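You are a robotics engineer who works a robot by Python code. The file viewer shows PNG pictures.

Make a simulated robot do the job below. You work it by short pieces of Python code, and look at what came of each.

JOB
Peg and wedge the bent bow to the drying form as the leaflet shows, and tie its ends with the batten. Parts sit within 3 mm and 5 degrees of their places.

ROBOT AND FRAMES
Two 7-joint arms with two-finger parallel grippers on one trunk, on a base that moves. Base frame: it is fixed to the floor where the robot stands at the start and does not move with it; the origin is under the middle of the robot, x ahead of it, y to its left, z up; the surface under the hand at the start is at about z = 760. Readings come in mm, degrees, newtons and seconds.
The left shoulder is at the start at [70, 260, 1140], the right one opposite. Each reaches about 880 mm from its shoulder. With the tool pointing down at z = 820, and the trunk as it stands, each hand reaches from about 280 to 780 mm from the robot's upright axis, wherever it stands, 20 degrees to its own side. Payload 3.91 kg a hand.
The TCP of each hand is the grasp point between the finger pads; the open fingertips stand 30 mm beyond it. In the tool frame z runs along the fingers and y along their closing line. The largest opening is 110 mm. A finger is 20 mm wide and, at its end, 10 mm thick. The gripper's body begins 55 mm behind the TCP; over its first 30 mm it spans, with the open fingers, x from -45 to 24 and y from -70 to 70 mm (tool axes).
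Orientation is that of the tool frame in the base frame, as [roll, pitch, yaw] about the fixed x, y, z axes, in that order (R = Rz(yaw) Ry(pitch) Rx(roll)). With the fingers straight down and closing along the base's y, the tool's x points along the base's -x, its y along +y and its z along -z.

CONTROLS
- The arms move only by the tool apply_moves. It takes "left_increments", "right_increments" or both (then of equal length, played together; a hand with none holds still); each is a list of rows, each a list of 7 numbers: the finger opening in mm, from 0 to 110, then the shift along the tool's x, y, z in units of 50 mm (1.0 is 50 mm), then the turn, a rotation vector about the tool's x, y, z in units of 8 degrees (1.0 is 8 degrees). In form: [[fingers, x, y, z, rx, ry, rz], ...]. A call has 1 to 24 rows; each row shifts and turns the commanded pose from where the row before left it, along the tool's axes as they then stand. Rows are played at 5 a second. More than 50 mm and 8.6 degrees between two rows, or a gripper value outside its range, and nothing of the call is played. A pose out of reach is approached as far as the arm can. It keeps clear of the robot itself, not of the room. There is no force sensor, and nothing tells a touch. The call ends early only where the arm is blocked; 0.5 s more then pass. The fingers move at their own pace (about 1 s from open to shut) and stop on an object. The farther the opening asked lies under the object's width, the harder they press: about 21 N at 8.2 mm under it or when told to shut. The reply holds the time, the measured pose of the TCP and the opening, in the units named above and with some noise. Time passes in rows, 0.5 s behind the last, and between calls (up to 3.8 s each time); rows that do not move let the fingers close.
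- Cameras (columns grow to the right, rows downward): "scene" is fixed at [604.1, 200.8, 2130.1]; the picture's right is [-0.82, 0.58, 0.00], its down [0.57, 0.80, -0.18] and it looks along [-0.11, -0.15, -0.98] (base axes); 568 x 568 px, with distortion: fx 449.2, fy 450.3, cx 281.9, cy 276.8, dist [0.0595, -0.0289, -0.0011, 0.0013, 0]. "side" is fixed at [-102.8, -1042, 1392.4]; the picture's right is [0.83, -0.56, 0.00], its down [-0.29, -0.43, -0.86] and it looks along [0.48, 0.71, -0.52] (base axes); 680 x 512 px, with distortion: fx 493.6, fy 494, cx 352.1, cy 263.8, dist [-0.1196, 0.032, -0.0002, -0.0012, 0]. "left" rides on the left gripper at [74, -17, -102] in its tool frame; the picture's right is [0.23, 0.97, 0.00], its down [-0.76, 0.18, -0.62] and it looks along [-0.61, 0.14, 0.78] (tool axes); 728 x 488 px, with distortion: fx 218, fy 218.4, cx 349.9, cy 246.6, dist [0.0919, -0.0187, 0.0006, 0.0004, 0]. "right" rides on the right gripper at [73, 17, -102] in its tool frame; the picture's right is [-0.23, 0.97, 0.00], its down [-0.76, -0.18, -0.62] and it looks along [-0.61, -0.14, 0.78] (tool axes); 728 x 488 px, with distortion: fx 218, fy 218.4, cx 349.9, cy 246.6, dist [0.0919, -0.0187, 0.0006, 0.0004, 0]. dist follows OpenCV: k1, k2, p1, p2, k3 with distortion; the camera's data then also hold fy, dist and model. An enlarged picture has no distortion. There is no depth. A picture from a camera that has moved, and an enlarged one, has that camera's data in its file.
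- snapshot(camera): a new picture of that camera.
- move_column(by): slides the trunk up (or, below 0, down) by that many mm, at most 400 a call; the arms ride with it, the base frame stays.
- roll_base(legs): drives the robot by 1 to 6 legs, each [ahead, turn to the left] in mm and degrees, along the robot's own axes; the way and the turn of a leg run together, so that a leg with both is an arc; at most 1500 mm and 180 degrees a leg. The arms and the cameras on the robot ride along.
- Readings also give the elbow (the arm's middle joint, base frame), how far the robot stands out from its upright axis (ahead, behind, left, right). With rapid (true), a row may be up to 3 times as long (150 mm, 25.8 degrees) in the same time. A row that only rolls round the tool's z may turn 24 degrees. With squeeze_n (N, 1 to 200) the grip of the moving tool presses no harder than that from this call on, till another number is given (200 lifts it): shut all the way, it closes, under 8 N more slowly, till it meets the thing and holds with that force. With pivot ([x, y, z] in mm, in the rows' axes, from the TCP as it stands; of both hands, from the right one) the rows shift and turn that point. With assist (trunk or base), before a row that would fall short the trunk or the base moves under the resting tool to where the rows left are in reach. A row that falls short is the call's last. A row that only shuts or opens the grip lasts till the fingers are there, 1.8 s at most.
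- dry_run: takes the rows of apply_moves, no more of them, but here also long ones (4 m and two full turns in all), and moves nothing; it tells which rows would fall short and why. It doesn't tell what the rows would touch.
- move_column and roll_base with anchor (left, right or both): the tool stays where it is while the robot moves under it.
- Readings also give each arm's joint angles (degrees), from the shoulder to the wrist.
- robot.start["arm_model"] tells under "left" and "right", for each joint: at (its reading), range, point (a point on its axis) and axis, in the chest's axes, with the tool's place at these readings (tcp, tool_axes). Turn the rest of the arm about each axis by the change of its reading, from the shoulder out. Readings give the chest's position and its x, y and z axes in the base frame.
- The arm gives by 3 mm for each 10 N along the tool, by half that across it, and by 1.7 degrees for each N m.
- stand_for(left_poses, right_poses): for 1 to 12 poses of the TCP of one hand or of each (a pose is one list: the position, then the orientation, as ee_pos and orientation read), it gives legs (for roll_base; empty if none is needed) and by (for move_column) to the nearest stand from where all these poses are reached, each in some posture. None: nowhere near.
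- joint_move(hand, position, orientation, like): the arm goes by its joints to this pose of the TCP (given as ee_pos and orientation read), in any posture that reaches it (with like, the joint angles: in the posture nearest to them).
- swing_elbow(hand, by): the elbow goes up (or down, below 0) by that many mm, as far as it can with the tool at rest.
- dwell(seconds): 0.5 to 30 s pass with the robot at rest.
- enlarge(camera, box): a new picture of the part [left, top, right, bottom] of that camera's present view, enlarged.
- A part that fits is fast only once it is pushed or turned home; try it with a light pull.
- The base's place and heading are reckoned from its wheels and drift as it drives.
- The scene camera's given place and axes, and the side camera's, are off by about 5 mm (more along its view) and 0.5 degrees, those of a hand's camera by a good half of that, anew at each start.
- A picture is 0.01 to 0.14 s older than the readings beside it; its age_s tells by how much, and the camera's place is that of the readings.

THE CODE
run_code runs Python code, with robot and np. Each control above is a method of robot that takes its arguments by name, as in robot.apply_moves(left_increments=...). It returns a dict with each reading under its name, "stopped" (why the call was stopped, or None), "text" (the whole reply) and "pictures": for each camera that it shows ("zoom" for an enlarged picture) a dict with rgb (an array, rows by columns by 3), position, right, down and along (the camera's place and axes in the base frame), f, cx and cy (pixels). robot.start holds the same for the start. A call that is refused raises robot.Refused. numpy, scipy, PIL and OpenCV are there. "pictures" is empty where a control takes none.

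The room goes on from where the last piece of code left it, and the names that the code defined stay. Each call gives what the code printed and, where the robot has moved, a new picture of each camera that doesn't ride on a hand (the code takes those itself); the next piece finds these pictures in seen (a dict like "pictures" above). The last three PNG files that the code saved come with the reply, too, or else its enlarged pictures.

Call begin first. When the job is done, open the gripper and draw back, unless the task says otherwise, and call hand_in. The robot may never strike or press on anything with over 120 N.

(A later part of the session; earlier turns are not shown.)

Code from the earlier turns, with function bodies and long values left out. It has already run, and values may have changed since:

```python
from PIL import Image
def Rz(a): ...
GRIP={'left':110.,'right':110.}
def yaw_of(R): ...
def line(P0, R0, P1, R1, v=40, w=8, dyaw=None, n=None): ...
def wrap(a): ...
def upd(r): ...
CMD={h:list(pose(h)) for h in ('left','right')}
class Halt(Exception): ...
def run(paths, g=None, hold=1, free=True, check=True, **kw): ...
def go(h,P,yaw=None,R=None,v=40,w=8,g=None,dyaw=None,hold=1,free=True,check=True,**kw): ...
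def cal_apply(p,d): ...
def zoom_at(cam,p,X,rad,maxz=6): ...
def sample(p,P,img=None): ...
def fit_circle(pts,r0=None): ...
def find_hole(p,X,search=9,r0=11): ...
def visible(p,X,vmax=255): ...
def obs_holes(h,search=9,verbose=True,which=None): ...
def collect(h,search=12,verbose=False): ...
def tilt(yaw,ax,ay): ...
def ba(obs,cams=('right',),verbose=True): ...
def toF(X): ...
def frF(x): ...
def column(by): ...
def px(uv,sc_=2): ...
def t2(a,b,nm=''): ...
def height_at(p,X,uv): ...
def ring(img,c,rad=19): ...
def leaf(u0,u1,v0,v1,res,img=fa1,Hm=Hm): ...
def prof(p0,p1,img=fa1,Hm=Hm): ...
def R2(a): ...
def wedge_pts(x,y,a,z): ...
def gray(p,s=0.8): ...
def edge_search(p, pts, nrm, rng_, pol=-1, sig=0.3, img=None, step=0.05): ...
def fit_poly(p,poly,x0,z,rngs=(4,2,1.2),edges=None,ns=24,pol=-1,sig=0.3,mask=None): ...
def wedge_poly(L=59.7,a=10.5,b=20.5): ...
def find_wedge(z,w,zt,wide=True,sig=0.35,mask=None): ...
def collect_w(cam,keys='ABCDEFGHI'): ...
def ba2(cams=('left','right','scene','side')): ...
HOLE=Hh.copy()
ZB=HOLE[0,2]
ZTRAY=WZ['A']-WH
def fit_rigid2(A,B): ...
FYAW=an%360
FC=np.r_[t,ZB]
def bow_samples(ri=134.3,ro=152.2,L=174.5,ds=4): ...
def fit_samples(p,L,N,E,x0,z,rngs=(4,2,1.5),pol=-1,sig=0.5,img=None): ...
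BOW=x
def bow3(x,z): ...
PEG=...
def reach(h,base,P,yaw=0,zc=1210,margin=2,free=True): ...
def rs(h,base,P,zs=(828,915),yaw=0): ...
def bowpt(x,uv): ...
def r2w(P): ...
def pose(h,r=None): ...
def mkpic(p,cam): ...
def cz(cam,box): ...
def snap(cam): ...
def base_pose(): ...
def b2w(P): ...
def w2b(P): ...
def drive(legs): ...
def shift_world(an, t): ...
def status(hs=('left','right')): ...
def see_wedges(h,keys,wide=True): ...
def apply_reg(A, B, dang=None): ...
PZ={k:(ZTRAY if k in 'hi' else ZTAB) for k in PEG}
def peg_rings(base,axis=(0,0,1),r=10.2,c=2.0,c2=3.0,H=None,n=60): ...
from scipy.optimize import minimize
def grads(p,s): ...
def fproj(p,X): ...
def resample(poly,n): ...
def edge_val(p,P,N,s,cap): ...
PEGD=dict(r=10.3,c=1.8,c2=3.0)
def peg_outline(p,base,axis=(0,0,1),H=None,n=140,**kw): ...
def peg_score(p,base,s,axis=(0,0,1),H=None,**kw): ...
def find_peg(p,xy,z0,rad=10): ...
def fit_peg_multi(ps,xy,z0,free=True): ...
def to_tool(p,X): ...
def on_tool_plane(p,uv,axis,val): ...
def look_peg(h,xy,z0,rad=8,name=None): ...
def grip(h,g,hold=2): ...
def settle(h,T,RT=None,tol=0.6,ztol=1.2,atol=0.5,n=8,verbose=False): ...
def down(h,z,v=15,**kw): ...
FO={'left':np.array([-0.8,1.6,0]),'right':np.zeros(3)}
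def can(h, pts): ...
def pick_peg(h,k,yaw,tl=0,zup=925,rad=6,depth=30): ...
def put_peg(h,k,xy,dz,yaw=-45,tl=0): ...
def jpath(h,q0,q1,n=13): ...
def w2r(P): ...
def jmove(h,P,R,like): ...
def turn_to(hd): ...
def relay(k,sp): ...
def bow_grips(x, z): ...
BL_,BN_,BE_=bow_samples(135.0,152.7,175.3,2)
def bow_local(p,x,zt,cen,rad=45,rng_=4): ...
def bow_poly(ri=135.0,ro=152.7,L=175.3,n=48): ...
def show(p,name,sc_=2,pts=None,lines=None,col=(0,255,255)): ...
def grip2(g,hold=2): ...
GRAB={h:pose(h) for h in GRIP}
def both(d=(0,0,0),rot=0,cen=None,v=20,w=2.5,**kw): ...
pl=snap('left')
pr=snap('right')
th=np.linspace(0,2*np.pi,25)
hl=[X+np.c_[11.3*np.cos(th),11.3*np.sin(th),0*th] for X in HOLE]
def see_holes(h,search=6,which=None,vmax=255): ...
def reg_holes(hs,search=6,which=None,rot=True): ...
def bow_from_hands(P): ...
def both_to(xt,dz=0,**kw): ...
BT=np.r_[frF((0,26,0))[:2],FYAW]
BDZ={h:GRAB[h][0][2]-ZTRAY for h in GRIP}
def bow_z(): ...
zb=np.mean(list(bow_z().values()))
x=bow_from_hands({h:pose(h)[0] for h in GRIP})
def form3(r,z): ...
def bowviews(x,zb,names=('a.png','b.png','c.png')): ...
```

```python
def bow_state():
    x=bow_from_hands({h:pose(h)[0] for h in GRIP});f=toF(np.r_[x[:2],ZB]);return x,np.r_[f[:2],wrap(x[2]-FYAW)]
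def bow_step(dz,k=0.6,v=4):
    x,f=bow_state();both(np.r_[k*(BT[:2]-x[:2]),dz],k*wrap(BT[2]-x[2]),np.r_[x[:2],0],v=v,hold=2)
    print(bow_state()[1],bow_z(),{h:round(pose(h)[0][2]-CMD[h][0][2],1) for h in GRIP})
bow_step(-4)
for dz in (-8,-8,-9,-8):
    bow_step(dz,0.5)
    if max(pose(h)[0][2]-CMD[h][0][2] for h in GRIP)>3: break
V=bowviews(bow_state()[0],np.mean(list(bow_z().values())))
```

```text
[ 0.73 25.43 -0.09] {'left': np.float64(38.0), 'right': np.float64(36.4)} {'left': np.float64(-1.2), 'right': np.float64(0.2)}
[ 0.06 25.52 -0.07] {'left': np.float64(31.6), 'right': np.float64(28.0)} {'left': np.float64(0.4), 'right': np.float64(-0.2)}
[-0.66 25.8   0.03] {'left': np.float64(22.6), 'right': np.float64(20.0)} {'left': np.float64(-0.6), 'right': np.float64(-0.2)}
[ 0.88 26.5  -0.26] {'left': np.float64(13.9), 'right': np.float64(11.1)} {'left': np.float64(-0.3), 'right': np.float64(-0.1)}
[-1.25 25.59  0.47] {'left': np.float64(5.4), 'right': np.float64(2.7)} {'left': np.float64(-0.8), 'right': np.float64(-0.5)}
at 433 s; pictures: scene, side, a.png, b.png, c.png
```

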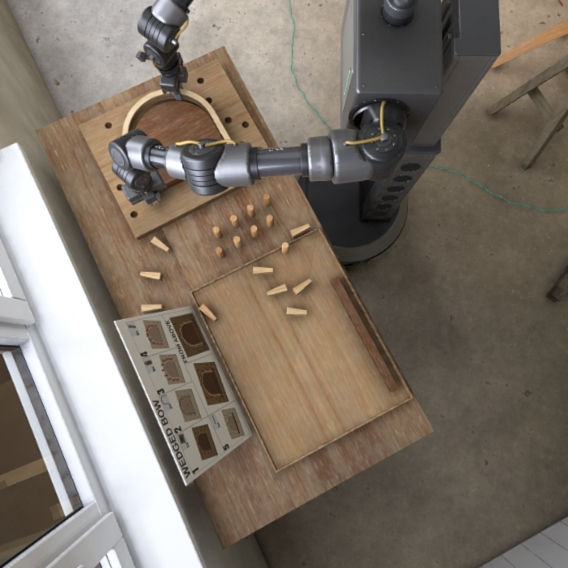

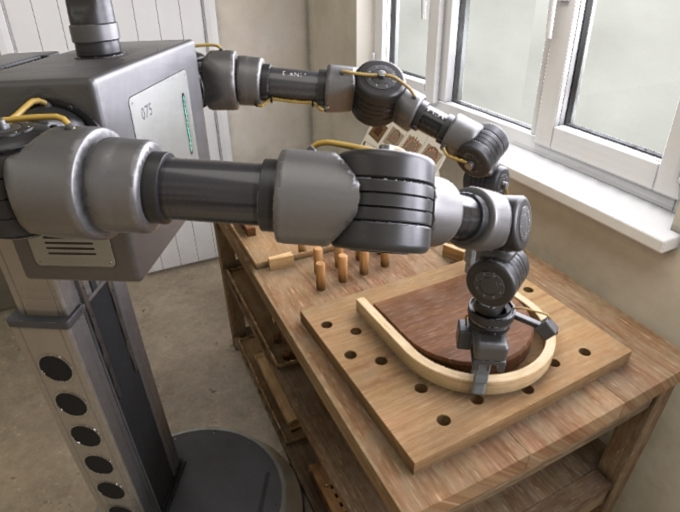

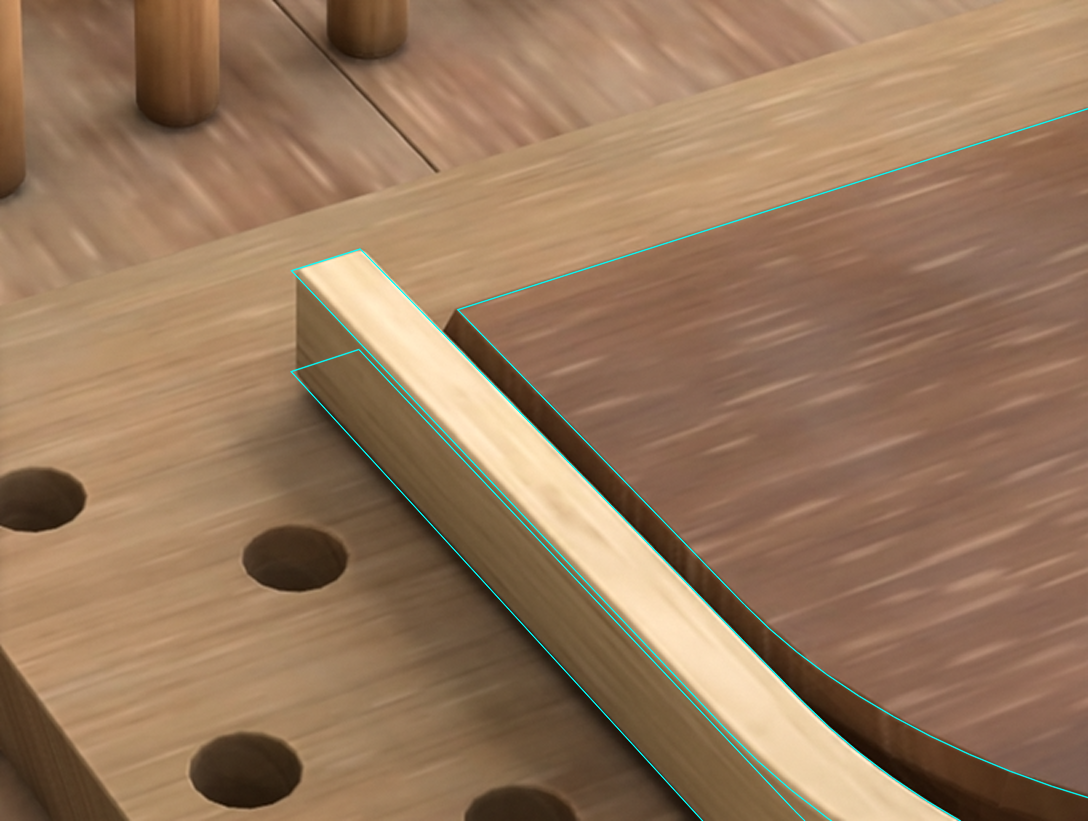

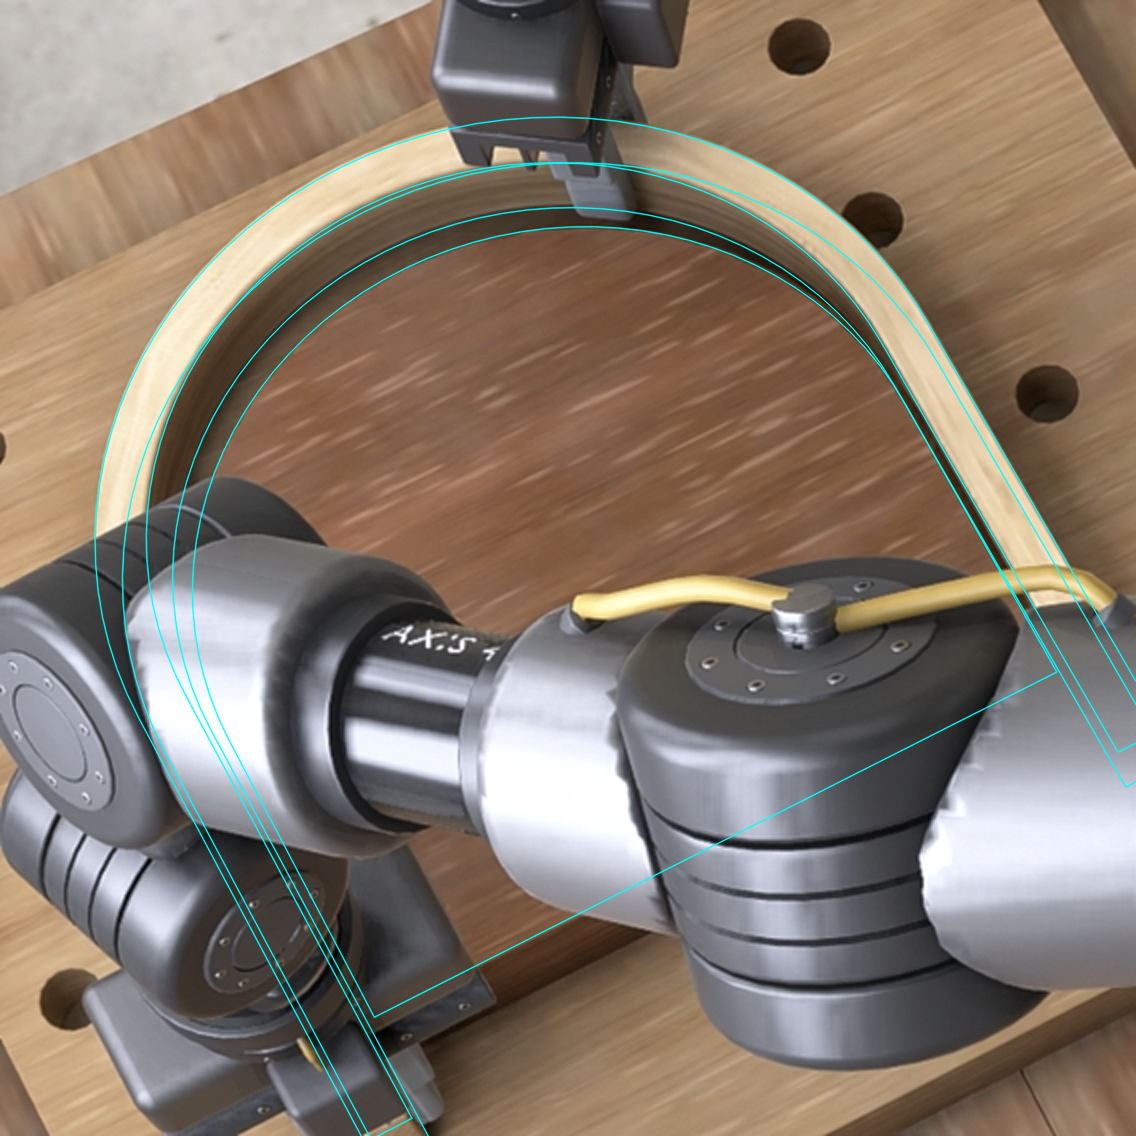

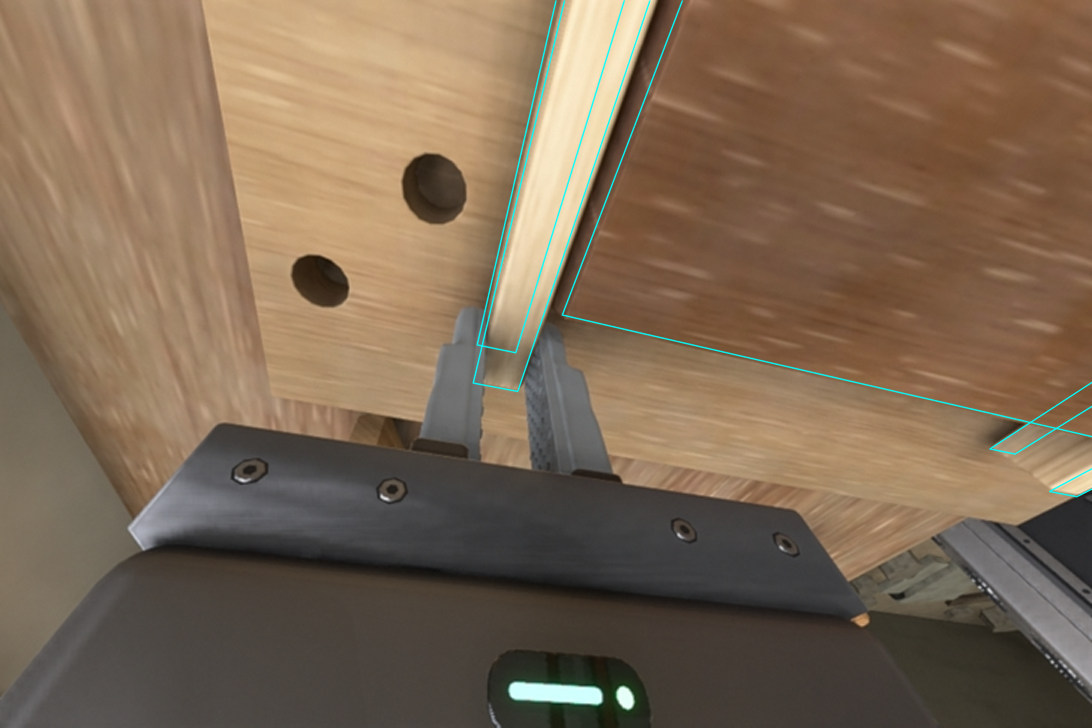

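```python
zz=bow_z()
run({h:line(*CMD[h],CMD[h][0]-np.array([0,0,zz[h]+0.2]),CMD[h][1],n=3) for h in GRIP},free=False,hold=2);print(bow_z(),bow_state()[1])
print(grip('right',26));down('right',CMD['right'][0][2]+12,v=5,free=False);down('right',900,v=20)
vdir=Rz(FYAW)[:,1]
f=bow_state()[1];P0=pose('left')[0];print('left in form',toF(P0))
go('left',CMD['left'][0]-vdir*20,R=CMD['left'][1],v=3,free=False,hold=2);print(toF(pose('left')[0]))
def meas_bow(x0,cams=('scene',),name=None):
    p=snap(cams[0]);z=zoom_at(cams[0],p,frF((0,-10,29)),215)
    x,q=fit_samples(z,BL_,BN_,BE_,x0,ZB+28.5,(5,3,2),sig=0.5)
    print('bow',toF(np.r_[x[:2],ZB])[:2],round(wrap(x[2]-FYAW),2),q)
    if name: show(z,name,2,lines=[bow3(x,ZB+28.5),form3(130,36)])
    return x
go('right',frF((150,230,160)),R=CMD['right'][1])
x=meas_bow(np.r_[frF((0,6,0))[:2],FYAW],name='a.png')
x=meas_bow(x,('side',),name='b.png')
```

```text
{'left': np.float64(0.8), 'right': np.float64(1.4)} [-0.3  25.62  0.36]
26.5
left in form [-143.14 -137.74   39.48]
[-141.54 -157.07   40.78]
bow [-1.22  8.43] 0.7 {'grow': -0.33, 'inl': 0.66, 'per': {0: -0.28, 1: -0.35, 2: 0.94, 3: -0.25, 4: -0.39, 5: -0.01}}
bow [-2.4   7.28] 0.64 {'grow': -0.34, 'inl': 0.67, 'per': {0: -0.3, 1: -0.29, 2: 0.36, 3: -0.71, 4: -0.25, 5: -1.04, 6: -0.12, 7: 0.17}}
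at 441 s; pictures: scene, side, a.png, b.png
```

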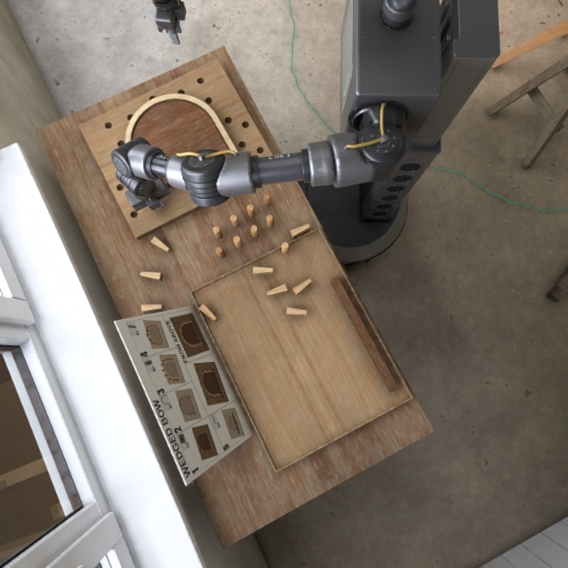

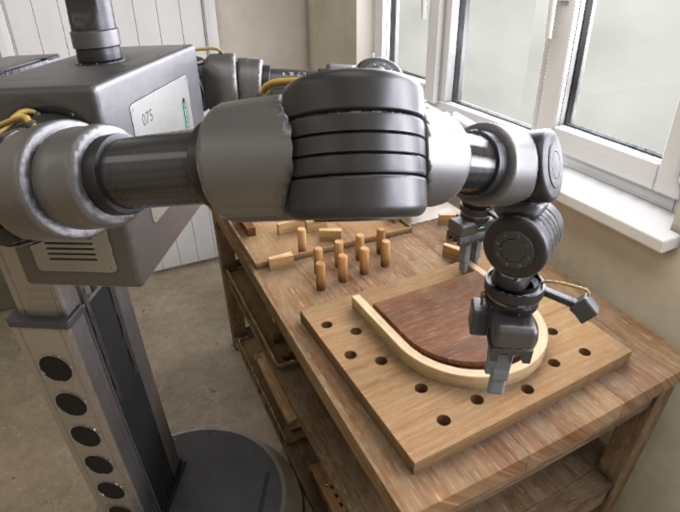

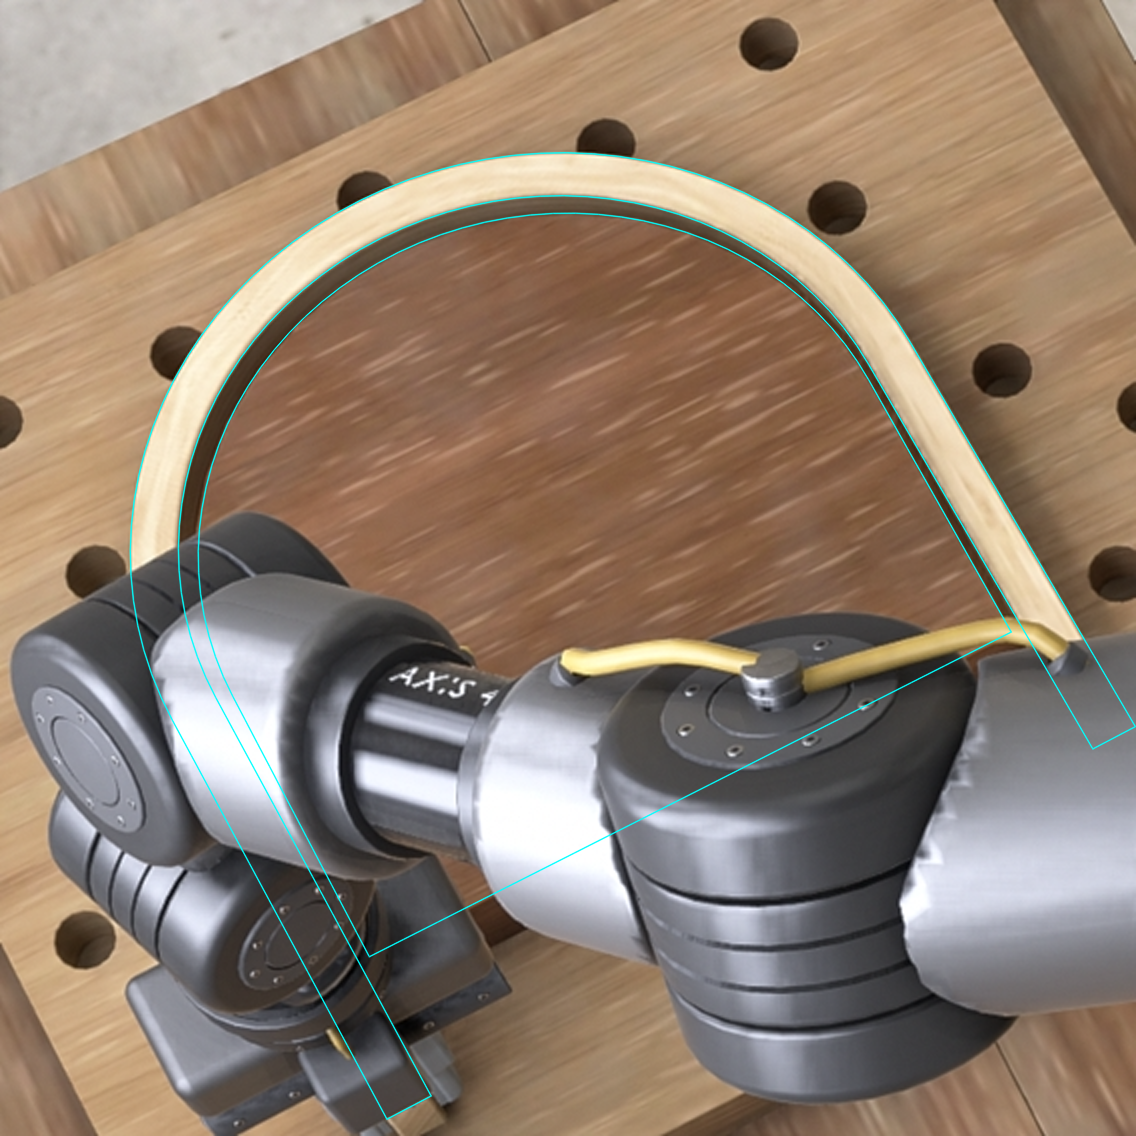

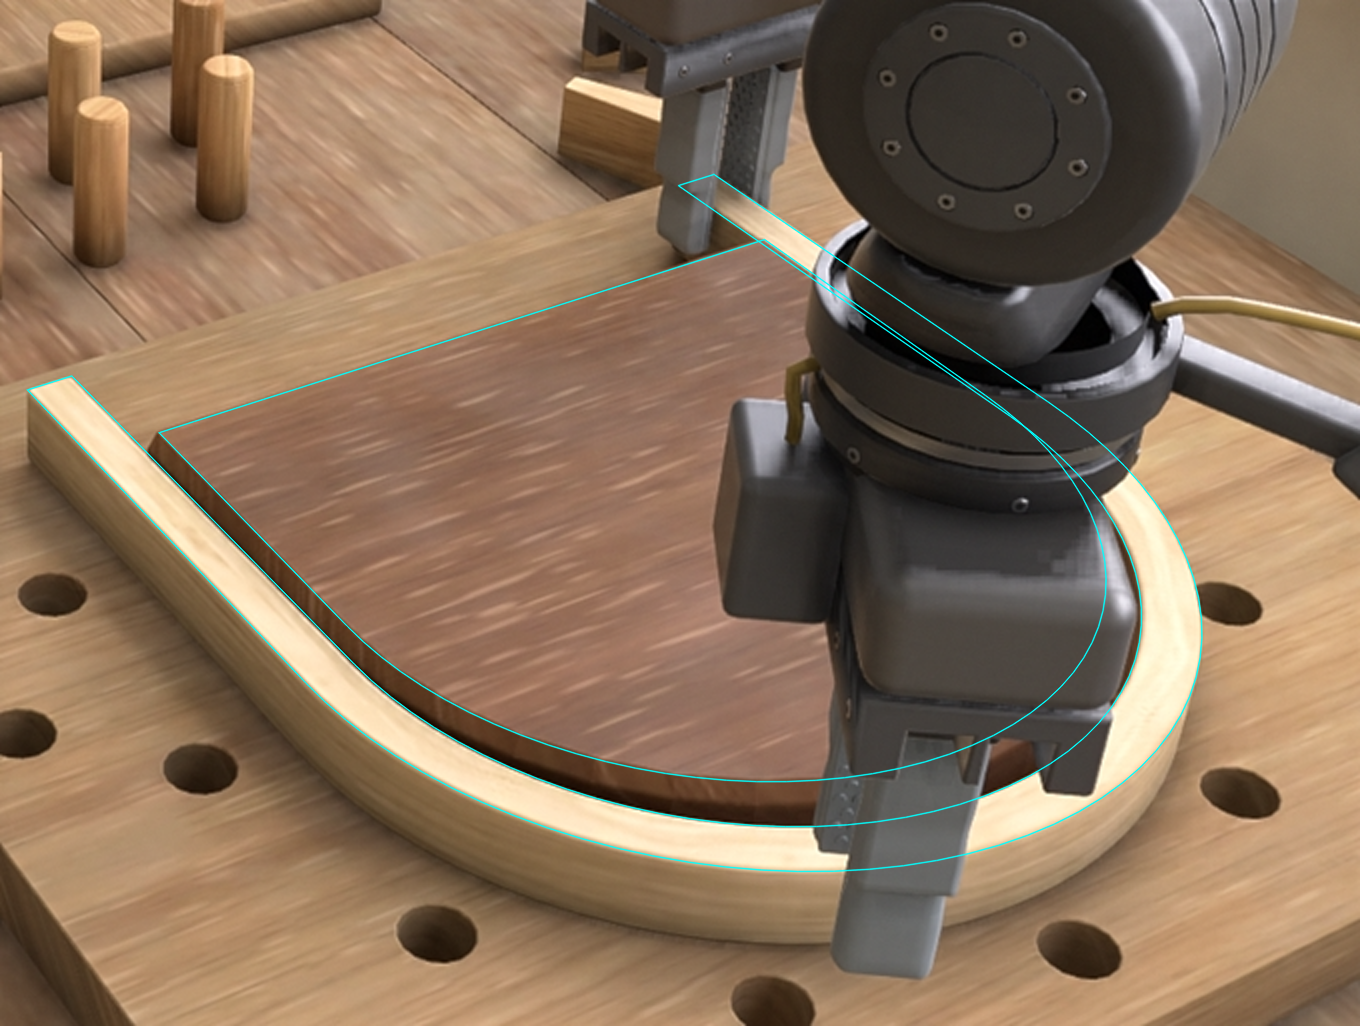

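```python
go('right',frF((260,200,170)),R=CMD['right'][1])
go('left',CMD['left'][0]-vdir*6.0,R=Rz(-1.0)@CMD['left'][1],v=1.5,free=False,hold=2);print(toF(pose('left')[0]),yaw_of(pose('left')[1])-FYAW)
def meas_bow2(x0,name=None,zs=(27.0,27.5,28.0,28.5)):
    Z=[zoom_at(c_,snap(c_),frF((0,-10,29)),215) for c_ in ('scene','side')]
    for zz in zs:
        out=[]
        for z in Z:
            x,q=fit_samples(z,BL_,BN_,BE_,x0,ZB+zz,(4,2.5,1.5),sig=0.5);out.append(np.r_[toF(np.r_[x[:2],ZB])[:2],wrap(x[2]-FYAW),q['inl']])
        print(zz,out)
    if name: show(Z[1],name,1.6,lines=[bow3(x,ZB+zz),form3(130,36)])
    return x
x=meas_bow2(np.r_[FC[:2],FYAW],'a.png')
```

```text
[-142.98 -161.65   38.68] -270.304448617766
27.0 [array([-0.02,  3.34,  0.13,  0.67]), array([-2.89,  0.02,  0.19,  0.64])]
27.5 [array([-0.06,  2.98,  0.12,  0.66]), array([-2.38,  0.36,  0.19,  0.69])]
28.0 [array([-0.09,  2.63,  0.1 ,  0.66]), array([-1.88,  0.71,  0.18,  0.7 ])]
28.5 [array([-0.13,  2.27,  0.08,  0.66]), array([-1.4 ,  1.05,  0.18,  0.72])]
at 444 s; pictures: scene, side, a.png
```

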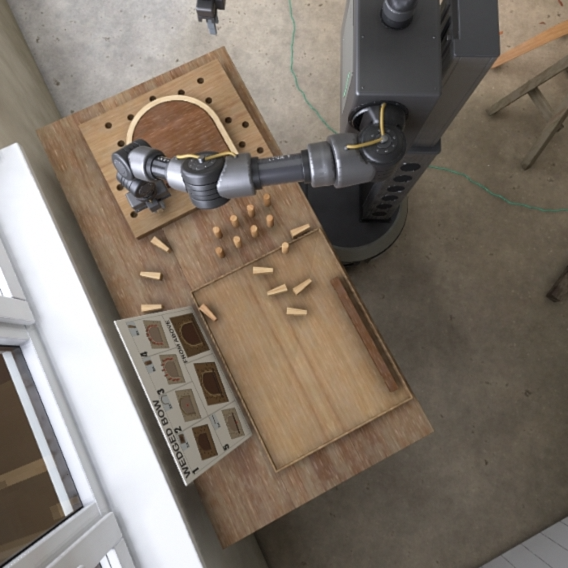

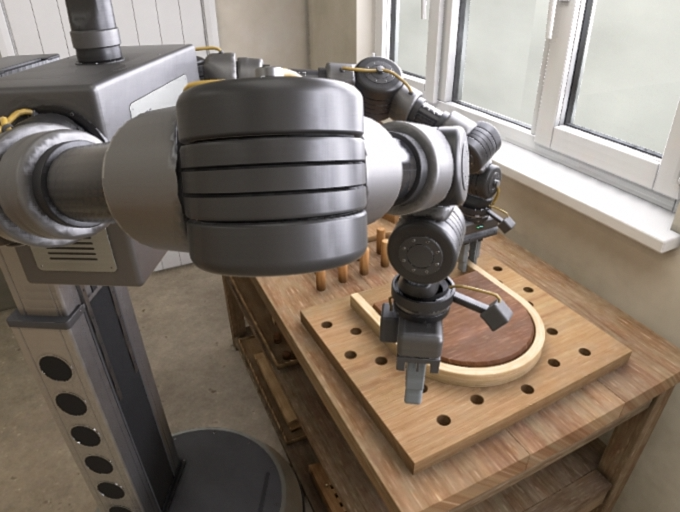

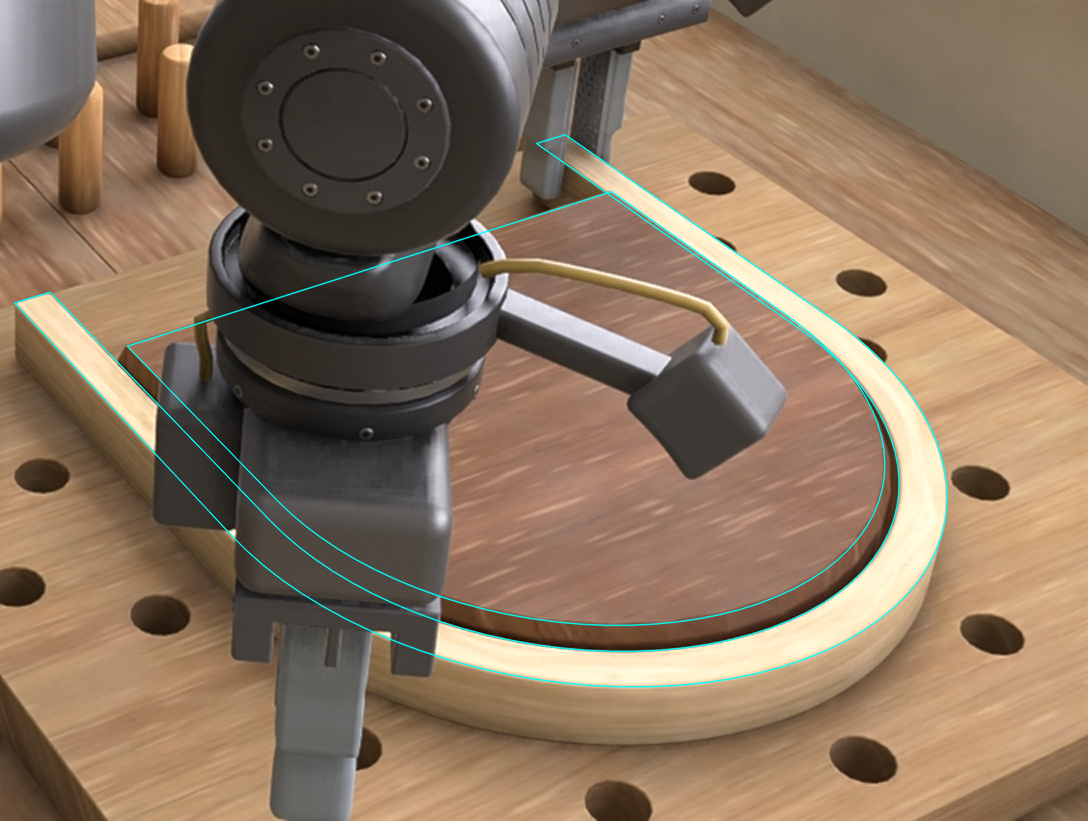

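```python
P0=toF(pose('left')[0])
for i in range(4):
    go('left',CMD['left'][0]-vdir*(1.4 if i==0 else 0.6),R=CMD['left'][1],v=1,free=False,hold=2);d=toF(pose('left')[0])-P0;print(d)
    if d[1]<-1.5: break
x=meas_bow2(np.r_[FC[:2],FYAW],None,(29.5,))
print(grip('left',28));down('left',CMD['left'][0][2]+25,v=8,free=False);down('left',930,v=25)
go('left',b2w((450,350,960)),base_pose()[2]-20)
go('right',b2w((420,-350,960)),base_pose()[2])
x=meas_bow2(np.r_[FC[:2],FYAW],'a.png',(29.0,29.5,30))
```

```text
[ 0.54 -2.36  1.  ]
29.5 [array([ 0.41, -0.62, -0.12,  0.67]), array([ 0.14, -0.5 ,  0.01,  0.75])]
27.9
29.0 [array([ 0.48, -0.56, -0.15,  0.99]), array([-0.1 , -1.13,  0.02,  0.74])]
29.5 [array([ 0.46, -0.91, -0.15,  0.99]), array([ 0.33, -0.8 ,  0.07,  0.74])]
30 [array([ 0.45, -1.26, -0.15,  0.99]), array([ 0.75, -0.47,  0.12,  0.76])]
at 452 s; pictures: scene, side, a.png
```

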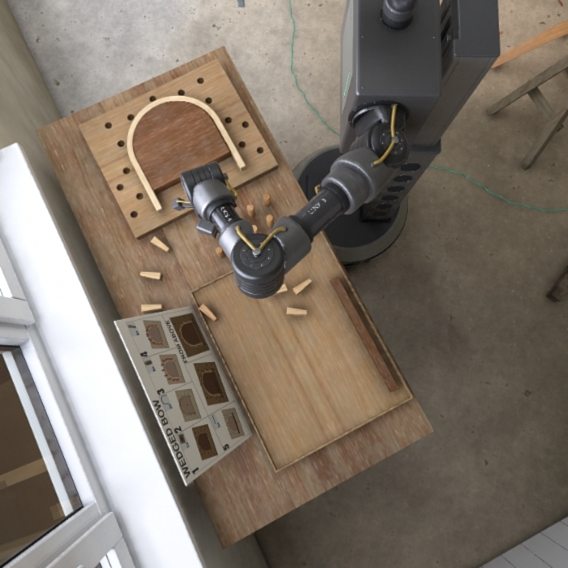

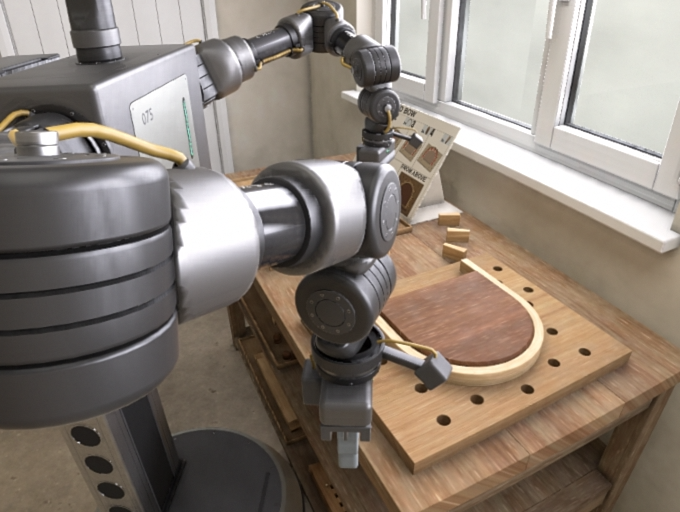

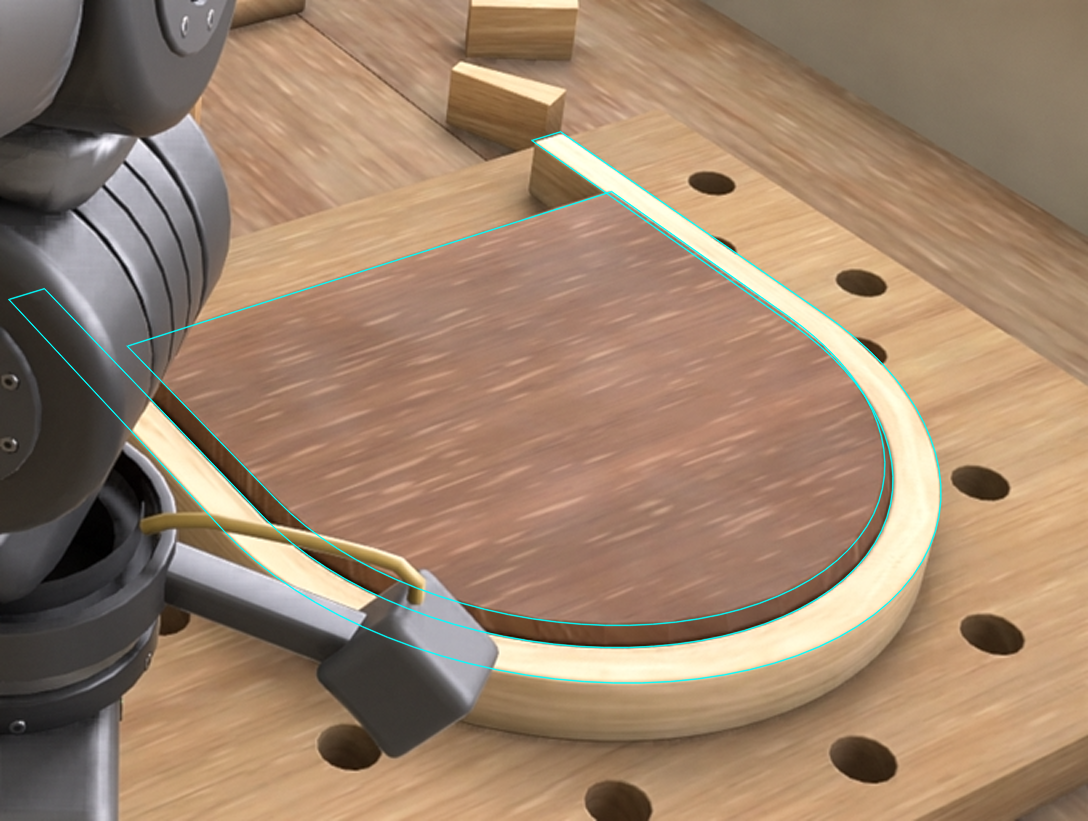

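```python
b=base_pose();print(b)
for hd in (2,4,6,8):
    print(hd,[rs('right',np.r_[b[:2],hd],HOLE[i],(835,880,915)) for i in range(9)],{k:rs('right',np.r_[b[:2],hd],PEG[k],(830,915)) for k in PEG})
```

```text
[ -29.42 -212.19  -36.5 ]
2 ['+++', '++-', '+++', '+++', '+++', '+++', '+++', '+++', '-++'] {'a': '++', 'b': '++', 'c': '++', 'd': '++', 'e': '++', 'f': '++', 'g': '++', 'h': '++', 'i': '++'}
4 ['++-', '++-', '+++', '+++', '+++', '+++', '+++', '+++', '+++'] {'a': '++', 'b': '++', 'c': '++', 'd': '++', 'e': '++', 'f': '++', 'g': '++', 'h': '++', 'i': '++'}
6 ['++-', '+--', '+++', '+++', '+++', '+++', '+++', '+++', '+++'] {'a': '++', 'b': '++', 'c': '++', 'd': '++', 'e': '++', 'f': '++', 'g': '++', 'h': '++', 'i': '++'}
8 ['+--', '+--', '+++', '+++', '+++', '+++', '+++', '+++', '+++'] {'a': '++', 'b': '++', 'c': '++', 'd': '++', 'e': '++', 'f': '++', 'g': '++', 'h': '++', 'i': '++'}
at 452 s; pictures: none, as the robot has not moved
```

```python
go('right',b2w((450,-300,960)),base_pose()[2])
turn_to(4.5)
go('right',(560,-480,940),-6,g=44);upd(robot.dwell(seconds=0.5))
reg_holes(('right',),12)
go('right',(420,-560,930),-6);upd(robot.dwell(seconds=0.5))
reg_holes(('right',),5)
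go('right',(620,-480,930),-6);upd(robot.dwell(seconds=0.5))
p=snap('right');z=zoom_at('right',p,HOLE[8],20);f=find_hole(z,HOLE[8],4);print(f[0]-HOLE[8],f[1:])
th=np.linspace(0,2*np.pi,49)
show(z,'a.png',2,lines=[f[0]+np.c_[11.3*np.cos(th),11.3*np.sin(th),0*th-d] for d in (0,20,25,30)]);status()
```

```text
base [ -28.31 -210.7     3.8 ] [-23.6, -208.7, 4.3]
right {5: [-4.0, -4.4]}
reg 0.0 [3.98 4.42] res [0.] DR [-0.52  3.6  -0.3 ]
right {3: [0.8, 2.5], 11: [1.0, 3.0]}
reg 0.0 [-0.9  -2.72] res [0.26 0.26] DR [-1.42  0.88 -0.3 ]
[ 1.44 -3.82  0.  ] (np.float64(11.372957633179512), np.float64(0.09010024841014393), np.float64(0.9916666666666667), np.float32(1.0207324))
left [399.88 170.05 959.8 ] [179.6   0.1 -16.6] w 27.9 q [110.8, 51.0, -117.8, 119.0, -73.8, 6.1, -44.6]
right [ 621.13 -480.04  930.7 ] [180.    0.1  -5.8] w 44.2 q [102.6, 26.1, -123.6, 70.5, -67.0, 19.8, -35.3]
base [ -25.94 -209.5     3.81] chest z 1208.1 t 463.0
at 463 s; pictures: scene, side, a.png
```

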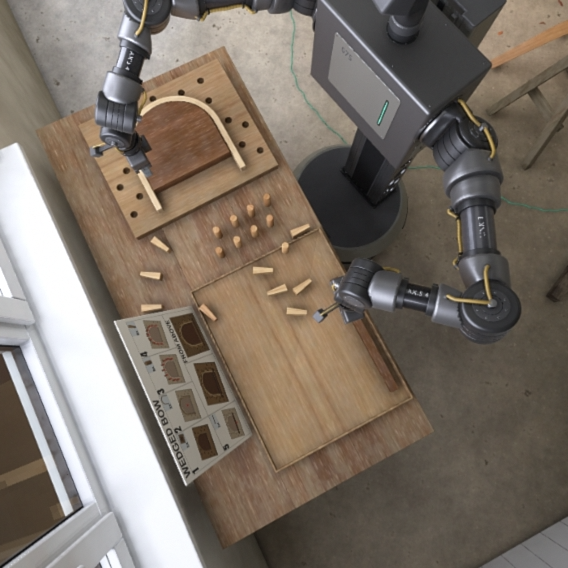

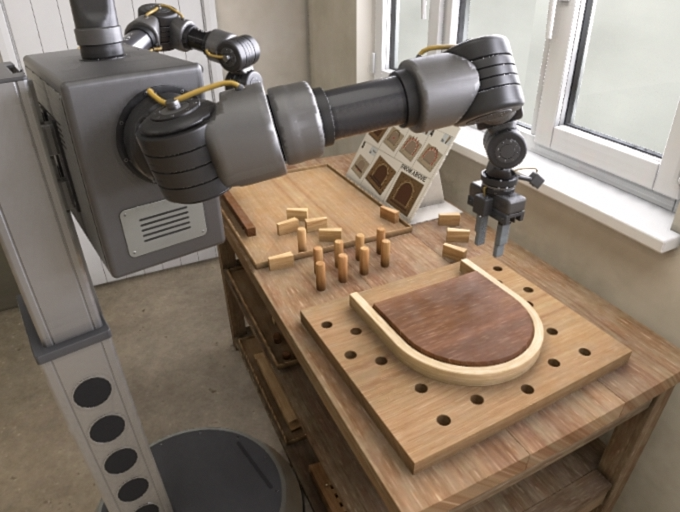

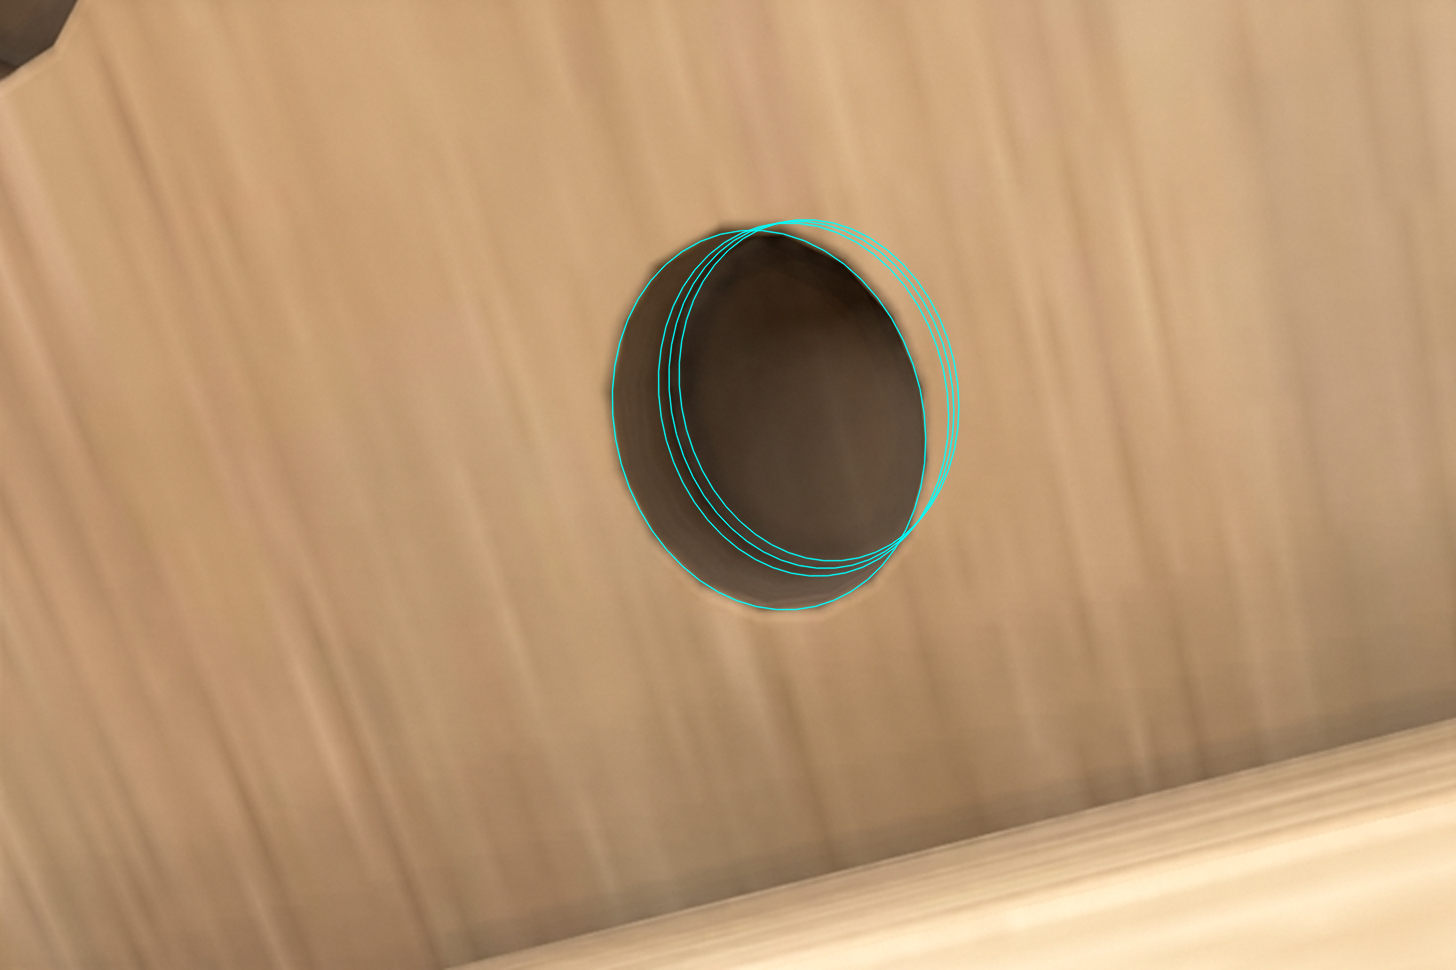

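```python
def reg_multi(h,views,search=6,which=None):
    A=[];B=[]
    for P,y in views:
        if P is not None: go(h,P,y)
        upd(robot.dwell(seconds=0.5));o=see_holes(h,search,which);print({i:(o[i]-HOLE[i])[:2].round(1).tolist() for i in o})
        A+=[o[i][:2] for i in o];B+=[HOLE[i][:2] for i in o]
    apply_reg(A,B)
reg_multi('right',[(None,0),((660,-560,925),-30),((380,-540,925),-96),((350,-440,915),-60)],7)
sc=snap('scene');sd=snap('side')
for k in PEG:
    X=np.r_[PEG[k],PZ[k]+35];ps=[zoom_at('side',sd,X,50),zoom_at('scene',sc,X,50)]
    f,x=fit_peg_multi(ps,PEG[k],PZ[k]);print(k,x,round(f,2),'top',round(x[2]+x[3],1),x[:2]-PEG[k])
    if f<-0.9: PEG[k]=x[:2]
Image.fromarray(ps[0]['rgb']).save('a.png')
```

```text
{5: [0.3, -2.9], 6: [0.6, -3.5], 7: [1.1, -4.0], 8: [1.4, -3.8], 14: [2.0, -4.0]}
{4: [0.2, -1.8], 5: [0.0, -2.5], 6: [0.3, -3.1], 7: [0.9, -3.3], 8: [1.4, -3.0], 13: [1.2, -3.5], 14: [2.0, -3.1]}
{1: [0.1, -0.5], 2: [-0.6, -0.7], 9: [1.0, -0.4], 10: [0.5, -0.3], 13: [2.0, -2.3]}
{0: [1.2, -0.8], 1: [0.7, -0.3], 10: [1.3, -0.3]}
reg 0.38 [-0.88  2.2 ] res [0.73 0.74 0.9  0.53 0.58 0.49 0.27 0.21 0.24 0.27 0.25 0.6  0.98 0.98 0.99 0.86 1.59 0.43 0.52 0.21] DR [-5.94 -0.53  0.08]
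a [ 398.64 -166.4   760.51   70.23   10.94] -1.31 top 830.7 [-1.91 -0.72]
b [ 456.63 -166.83  760.79   70.18   10.8 ] -1.25 top 831.0 [-0.48 -2.35]
c [ 518.45 -168.7   760.94   71.69    9.63] -0.74 top 832.6 [ 0.76 -2.19]
d [ 579.93 -170.2   761.53   72.82   10.8 ] -0.86 top 834.3 [-0.15  0.36]
e [ 368.12 -227.68  760.67   70.47   10.88] -1.41 top 831.1 [-0.26 -0.18]
f [ 487.66 -231.84  760.58   57.5    11.22] -0.85 top 818.1 [-0.8 -3.5]
g [ 428.12 -226.74  760.5    70.31   10.91] -1.27 top 830.8 [0.03 1.06]
h [ 551.13 -228.02  760.63   66.22   11.26] -1.19 top 826.8 [-1.1   0.63]
i [410.08 -67.46 767.06  69.23  10.85] -1.32 top 836.3 [-0.    0.18]
at 471 s; pictures: scene, side, a.png
```

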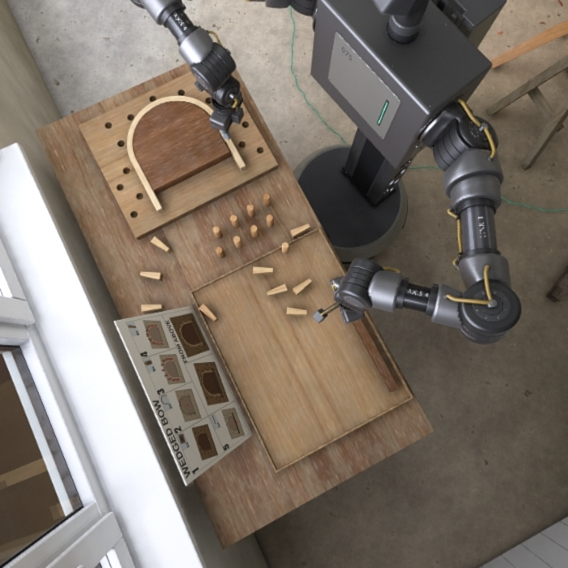

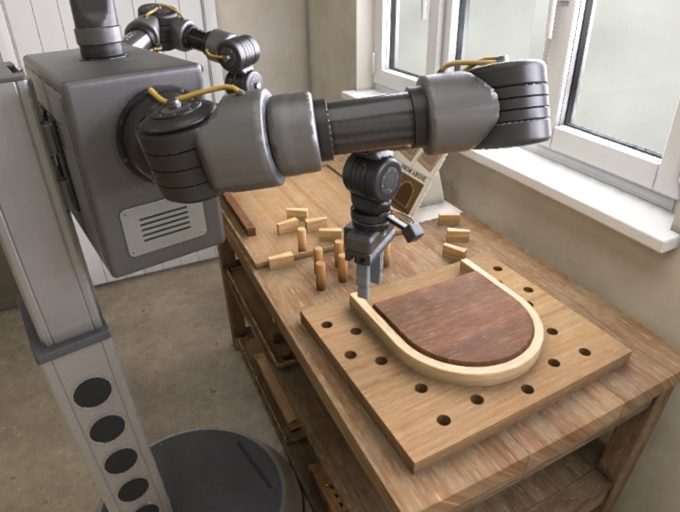

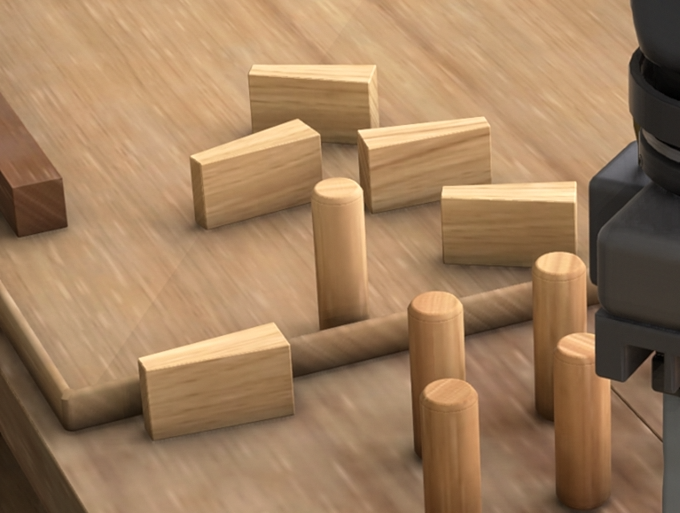

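```python
PH=70.0;ZTAB=760.8
for k in 'abcdefgh': PZ[k]=ZTAB
PZ['i']=766.6
FO['right']=np.array([0.0,0.3,0])
def inhand_peg(h,dz,name=None):
    upd(robot.dwell(seconds=0.5));p=snap(h);P,R=pose(h);z=zoom_at(h,p,P+R@np.array([0,0,38]),42)
    def geo(v):
        top=np.array([v[0],v[1],dz-PH+v[4]]);bot=np.array([v[2],v[3],dz+v[4]]);return P+R@bot,R@(top-bot)
    def f(v,s):
        B,ax=geo(v);return -peg_score(z,B,s,ax)+0.004*(v[0]**2+(v[2]-v[0])**2)+0.01*((v[1]-FO[h][1])**2+(v[3]-v[1])**2)+0.03*v[4]**2
    best=None
    for x0 in (-1.5,0,1.5):
        v=np.array([x0,FO[h][1],x0,FO[h][1],0])
        for s in (3.0,1.2):
            r=minimize(f,v,args=(s,),method='Nelder-Mead',options=dict(xatol=0.02,fatol=1e-4,maxfev=500,initial_simplex=np.r_[[v],v+np.eye(5)*0.5]));v=r.x
        if best is None or r.fun<best[0]: best=(r.fun,v)
    v=best[1];B,ax=geo(v);print('  in hand top',v[:2],'bottom',v[2:4],'dz',round(v[4],2),'score',round(-best[0],2))
    im=show(z,name,1.3,lines=peg_rings(B,ax,**PEGD))
    return v,im
IY={0:-6,1:-6,2:24,3:54,4:-96,5:-66,6:-36,7:-6,8:-6}
h='right'
dz=pick_peg(h,'h',-45,zup=918)
go(h,frF((0,60,127)),IY[4])
v,im=inhand_peg(h,dz,'a.png')
go(h,np.r_[HOLE[4][:2],ZB+dz+57],IY[4]);upd(robot.dwell(seconds=0.5))
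p=snap(h);z=zoom_at(h,p,HOLE[4],30);f=find_hole(z,HOLE[4],4);print(f[0]-HOLE[4],f[1:]);show(z,'b.png',1.3);
```

```text
pick h [ 550.5  -226.29] [-0.62  1.72] 0.68
  grip 20.8 err [-1.16  1.57  1.2 ] dz 68.6
  in hand top [-0.45 -0.27] bottom [-0.18  0.28] dz 0.05 score 0.54
[-2.12  0.75  0.  ] (np.float64(11.327647384464193), np.float64(0.11652273007842542), np.float64(0.975), np.float32(0.9760766))
at 487 s; pictures: scene, side, a.png, b.png
```

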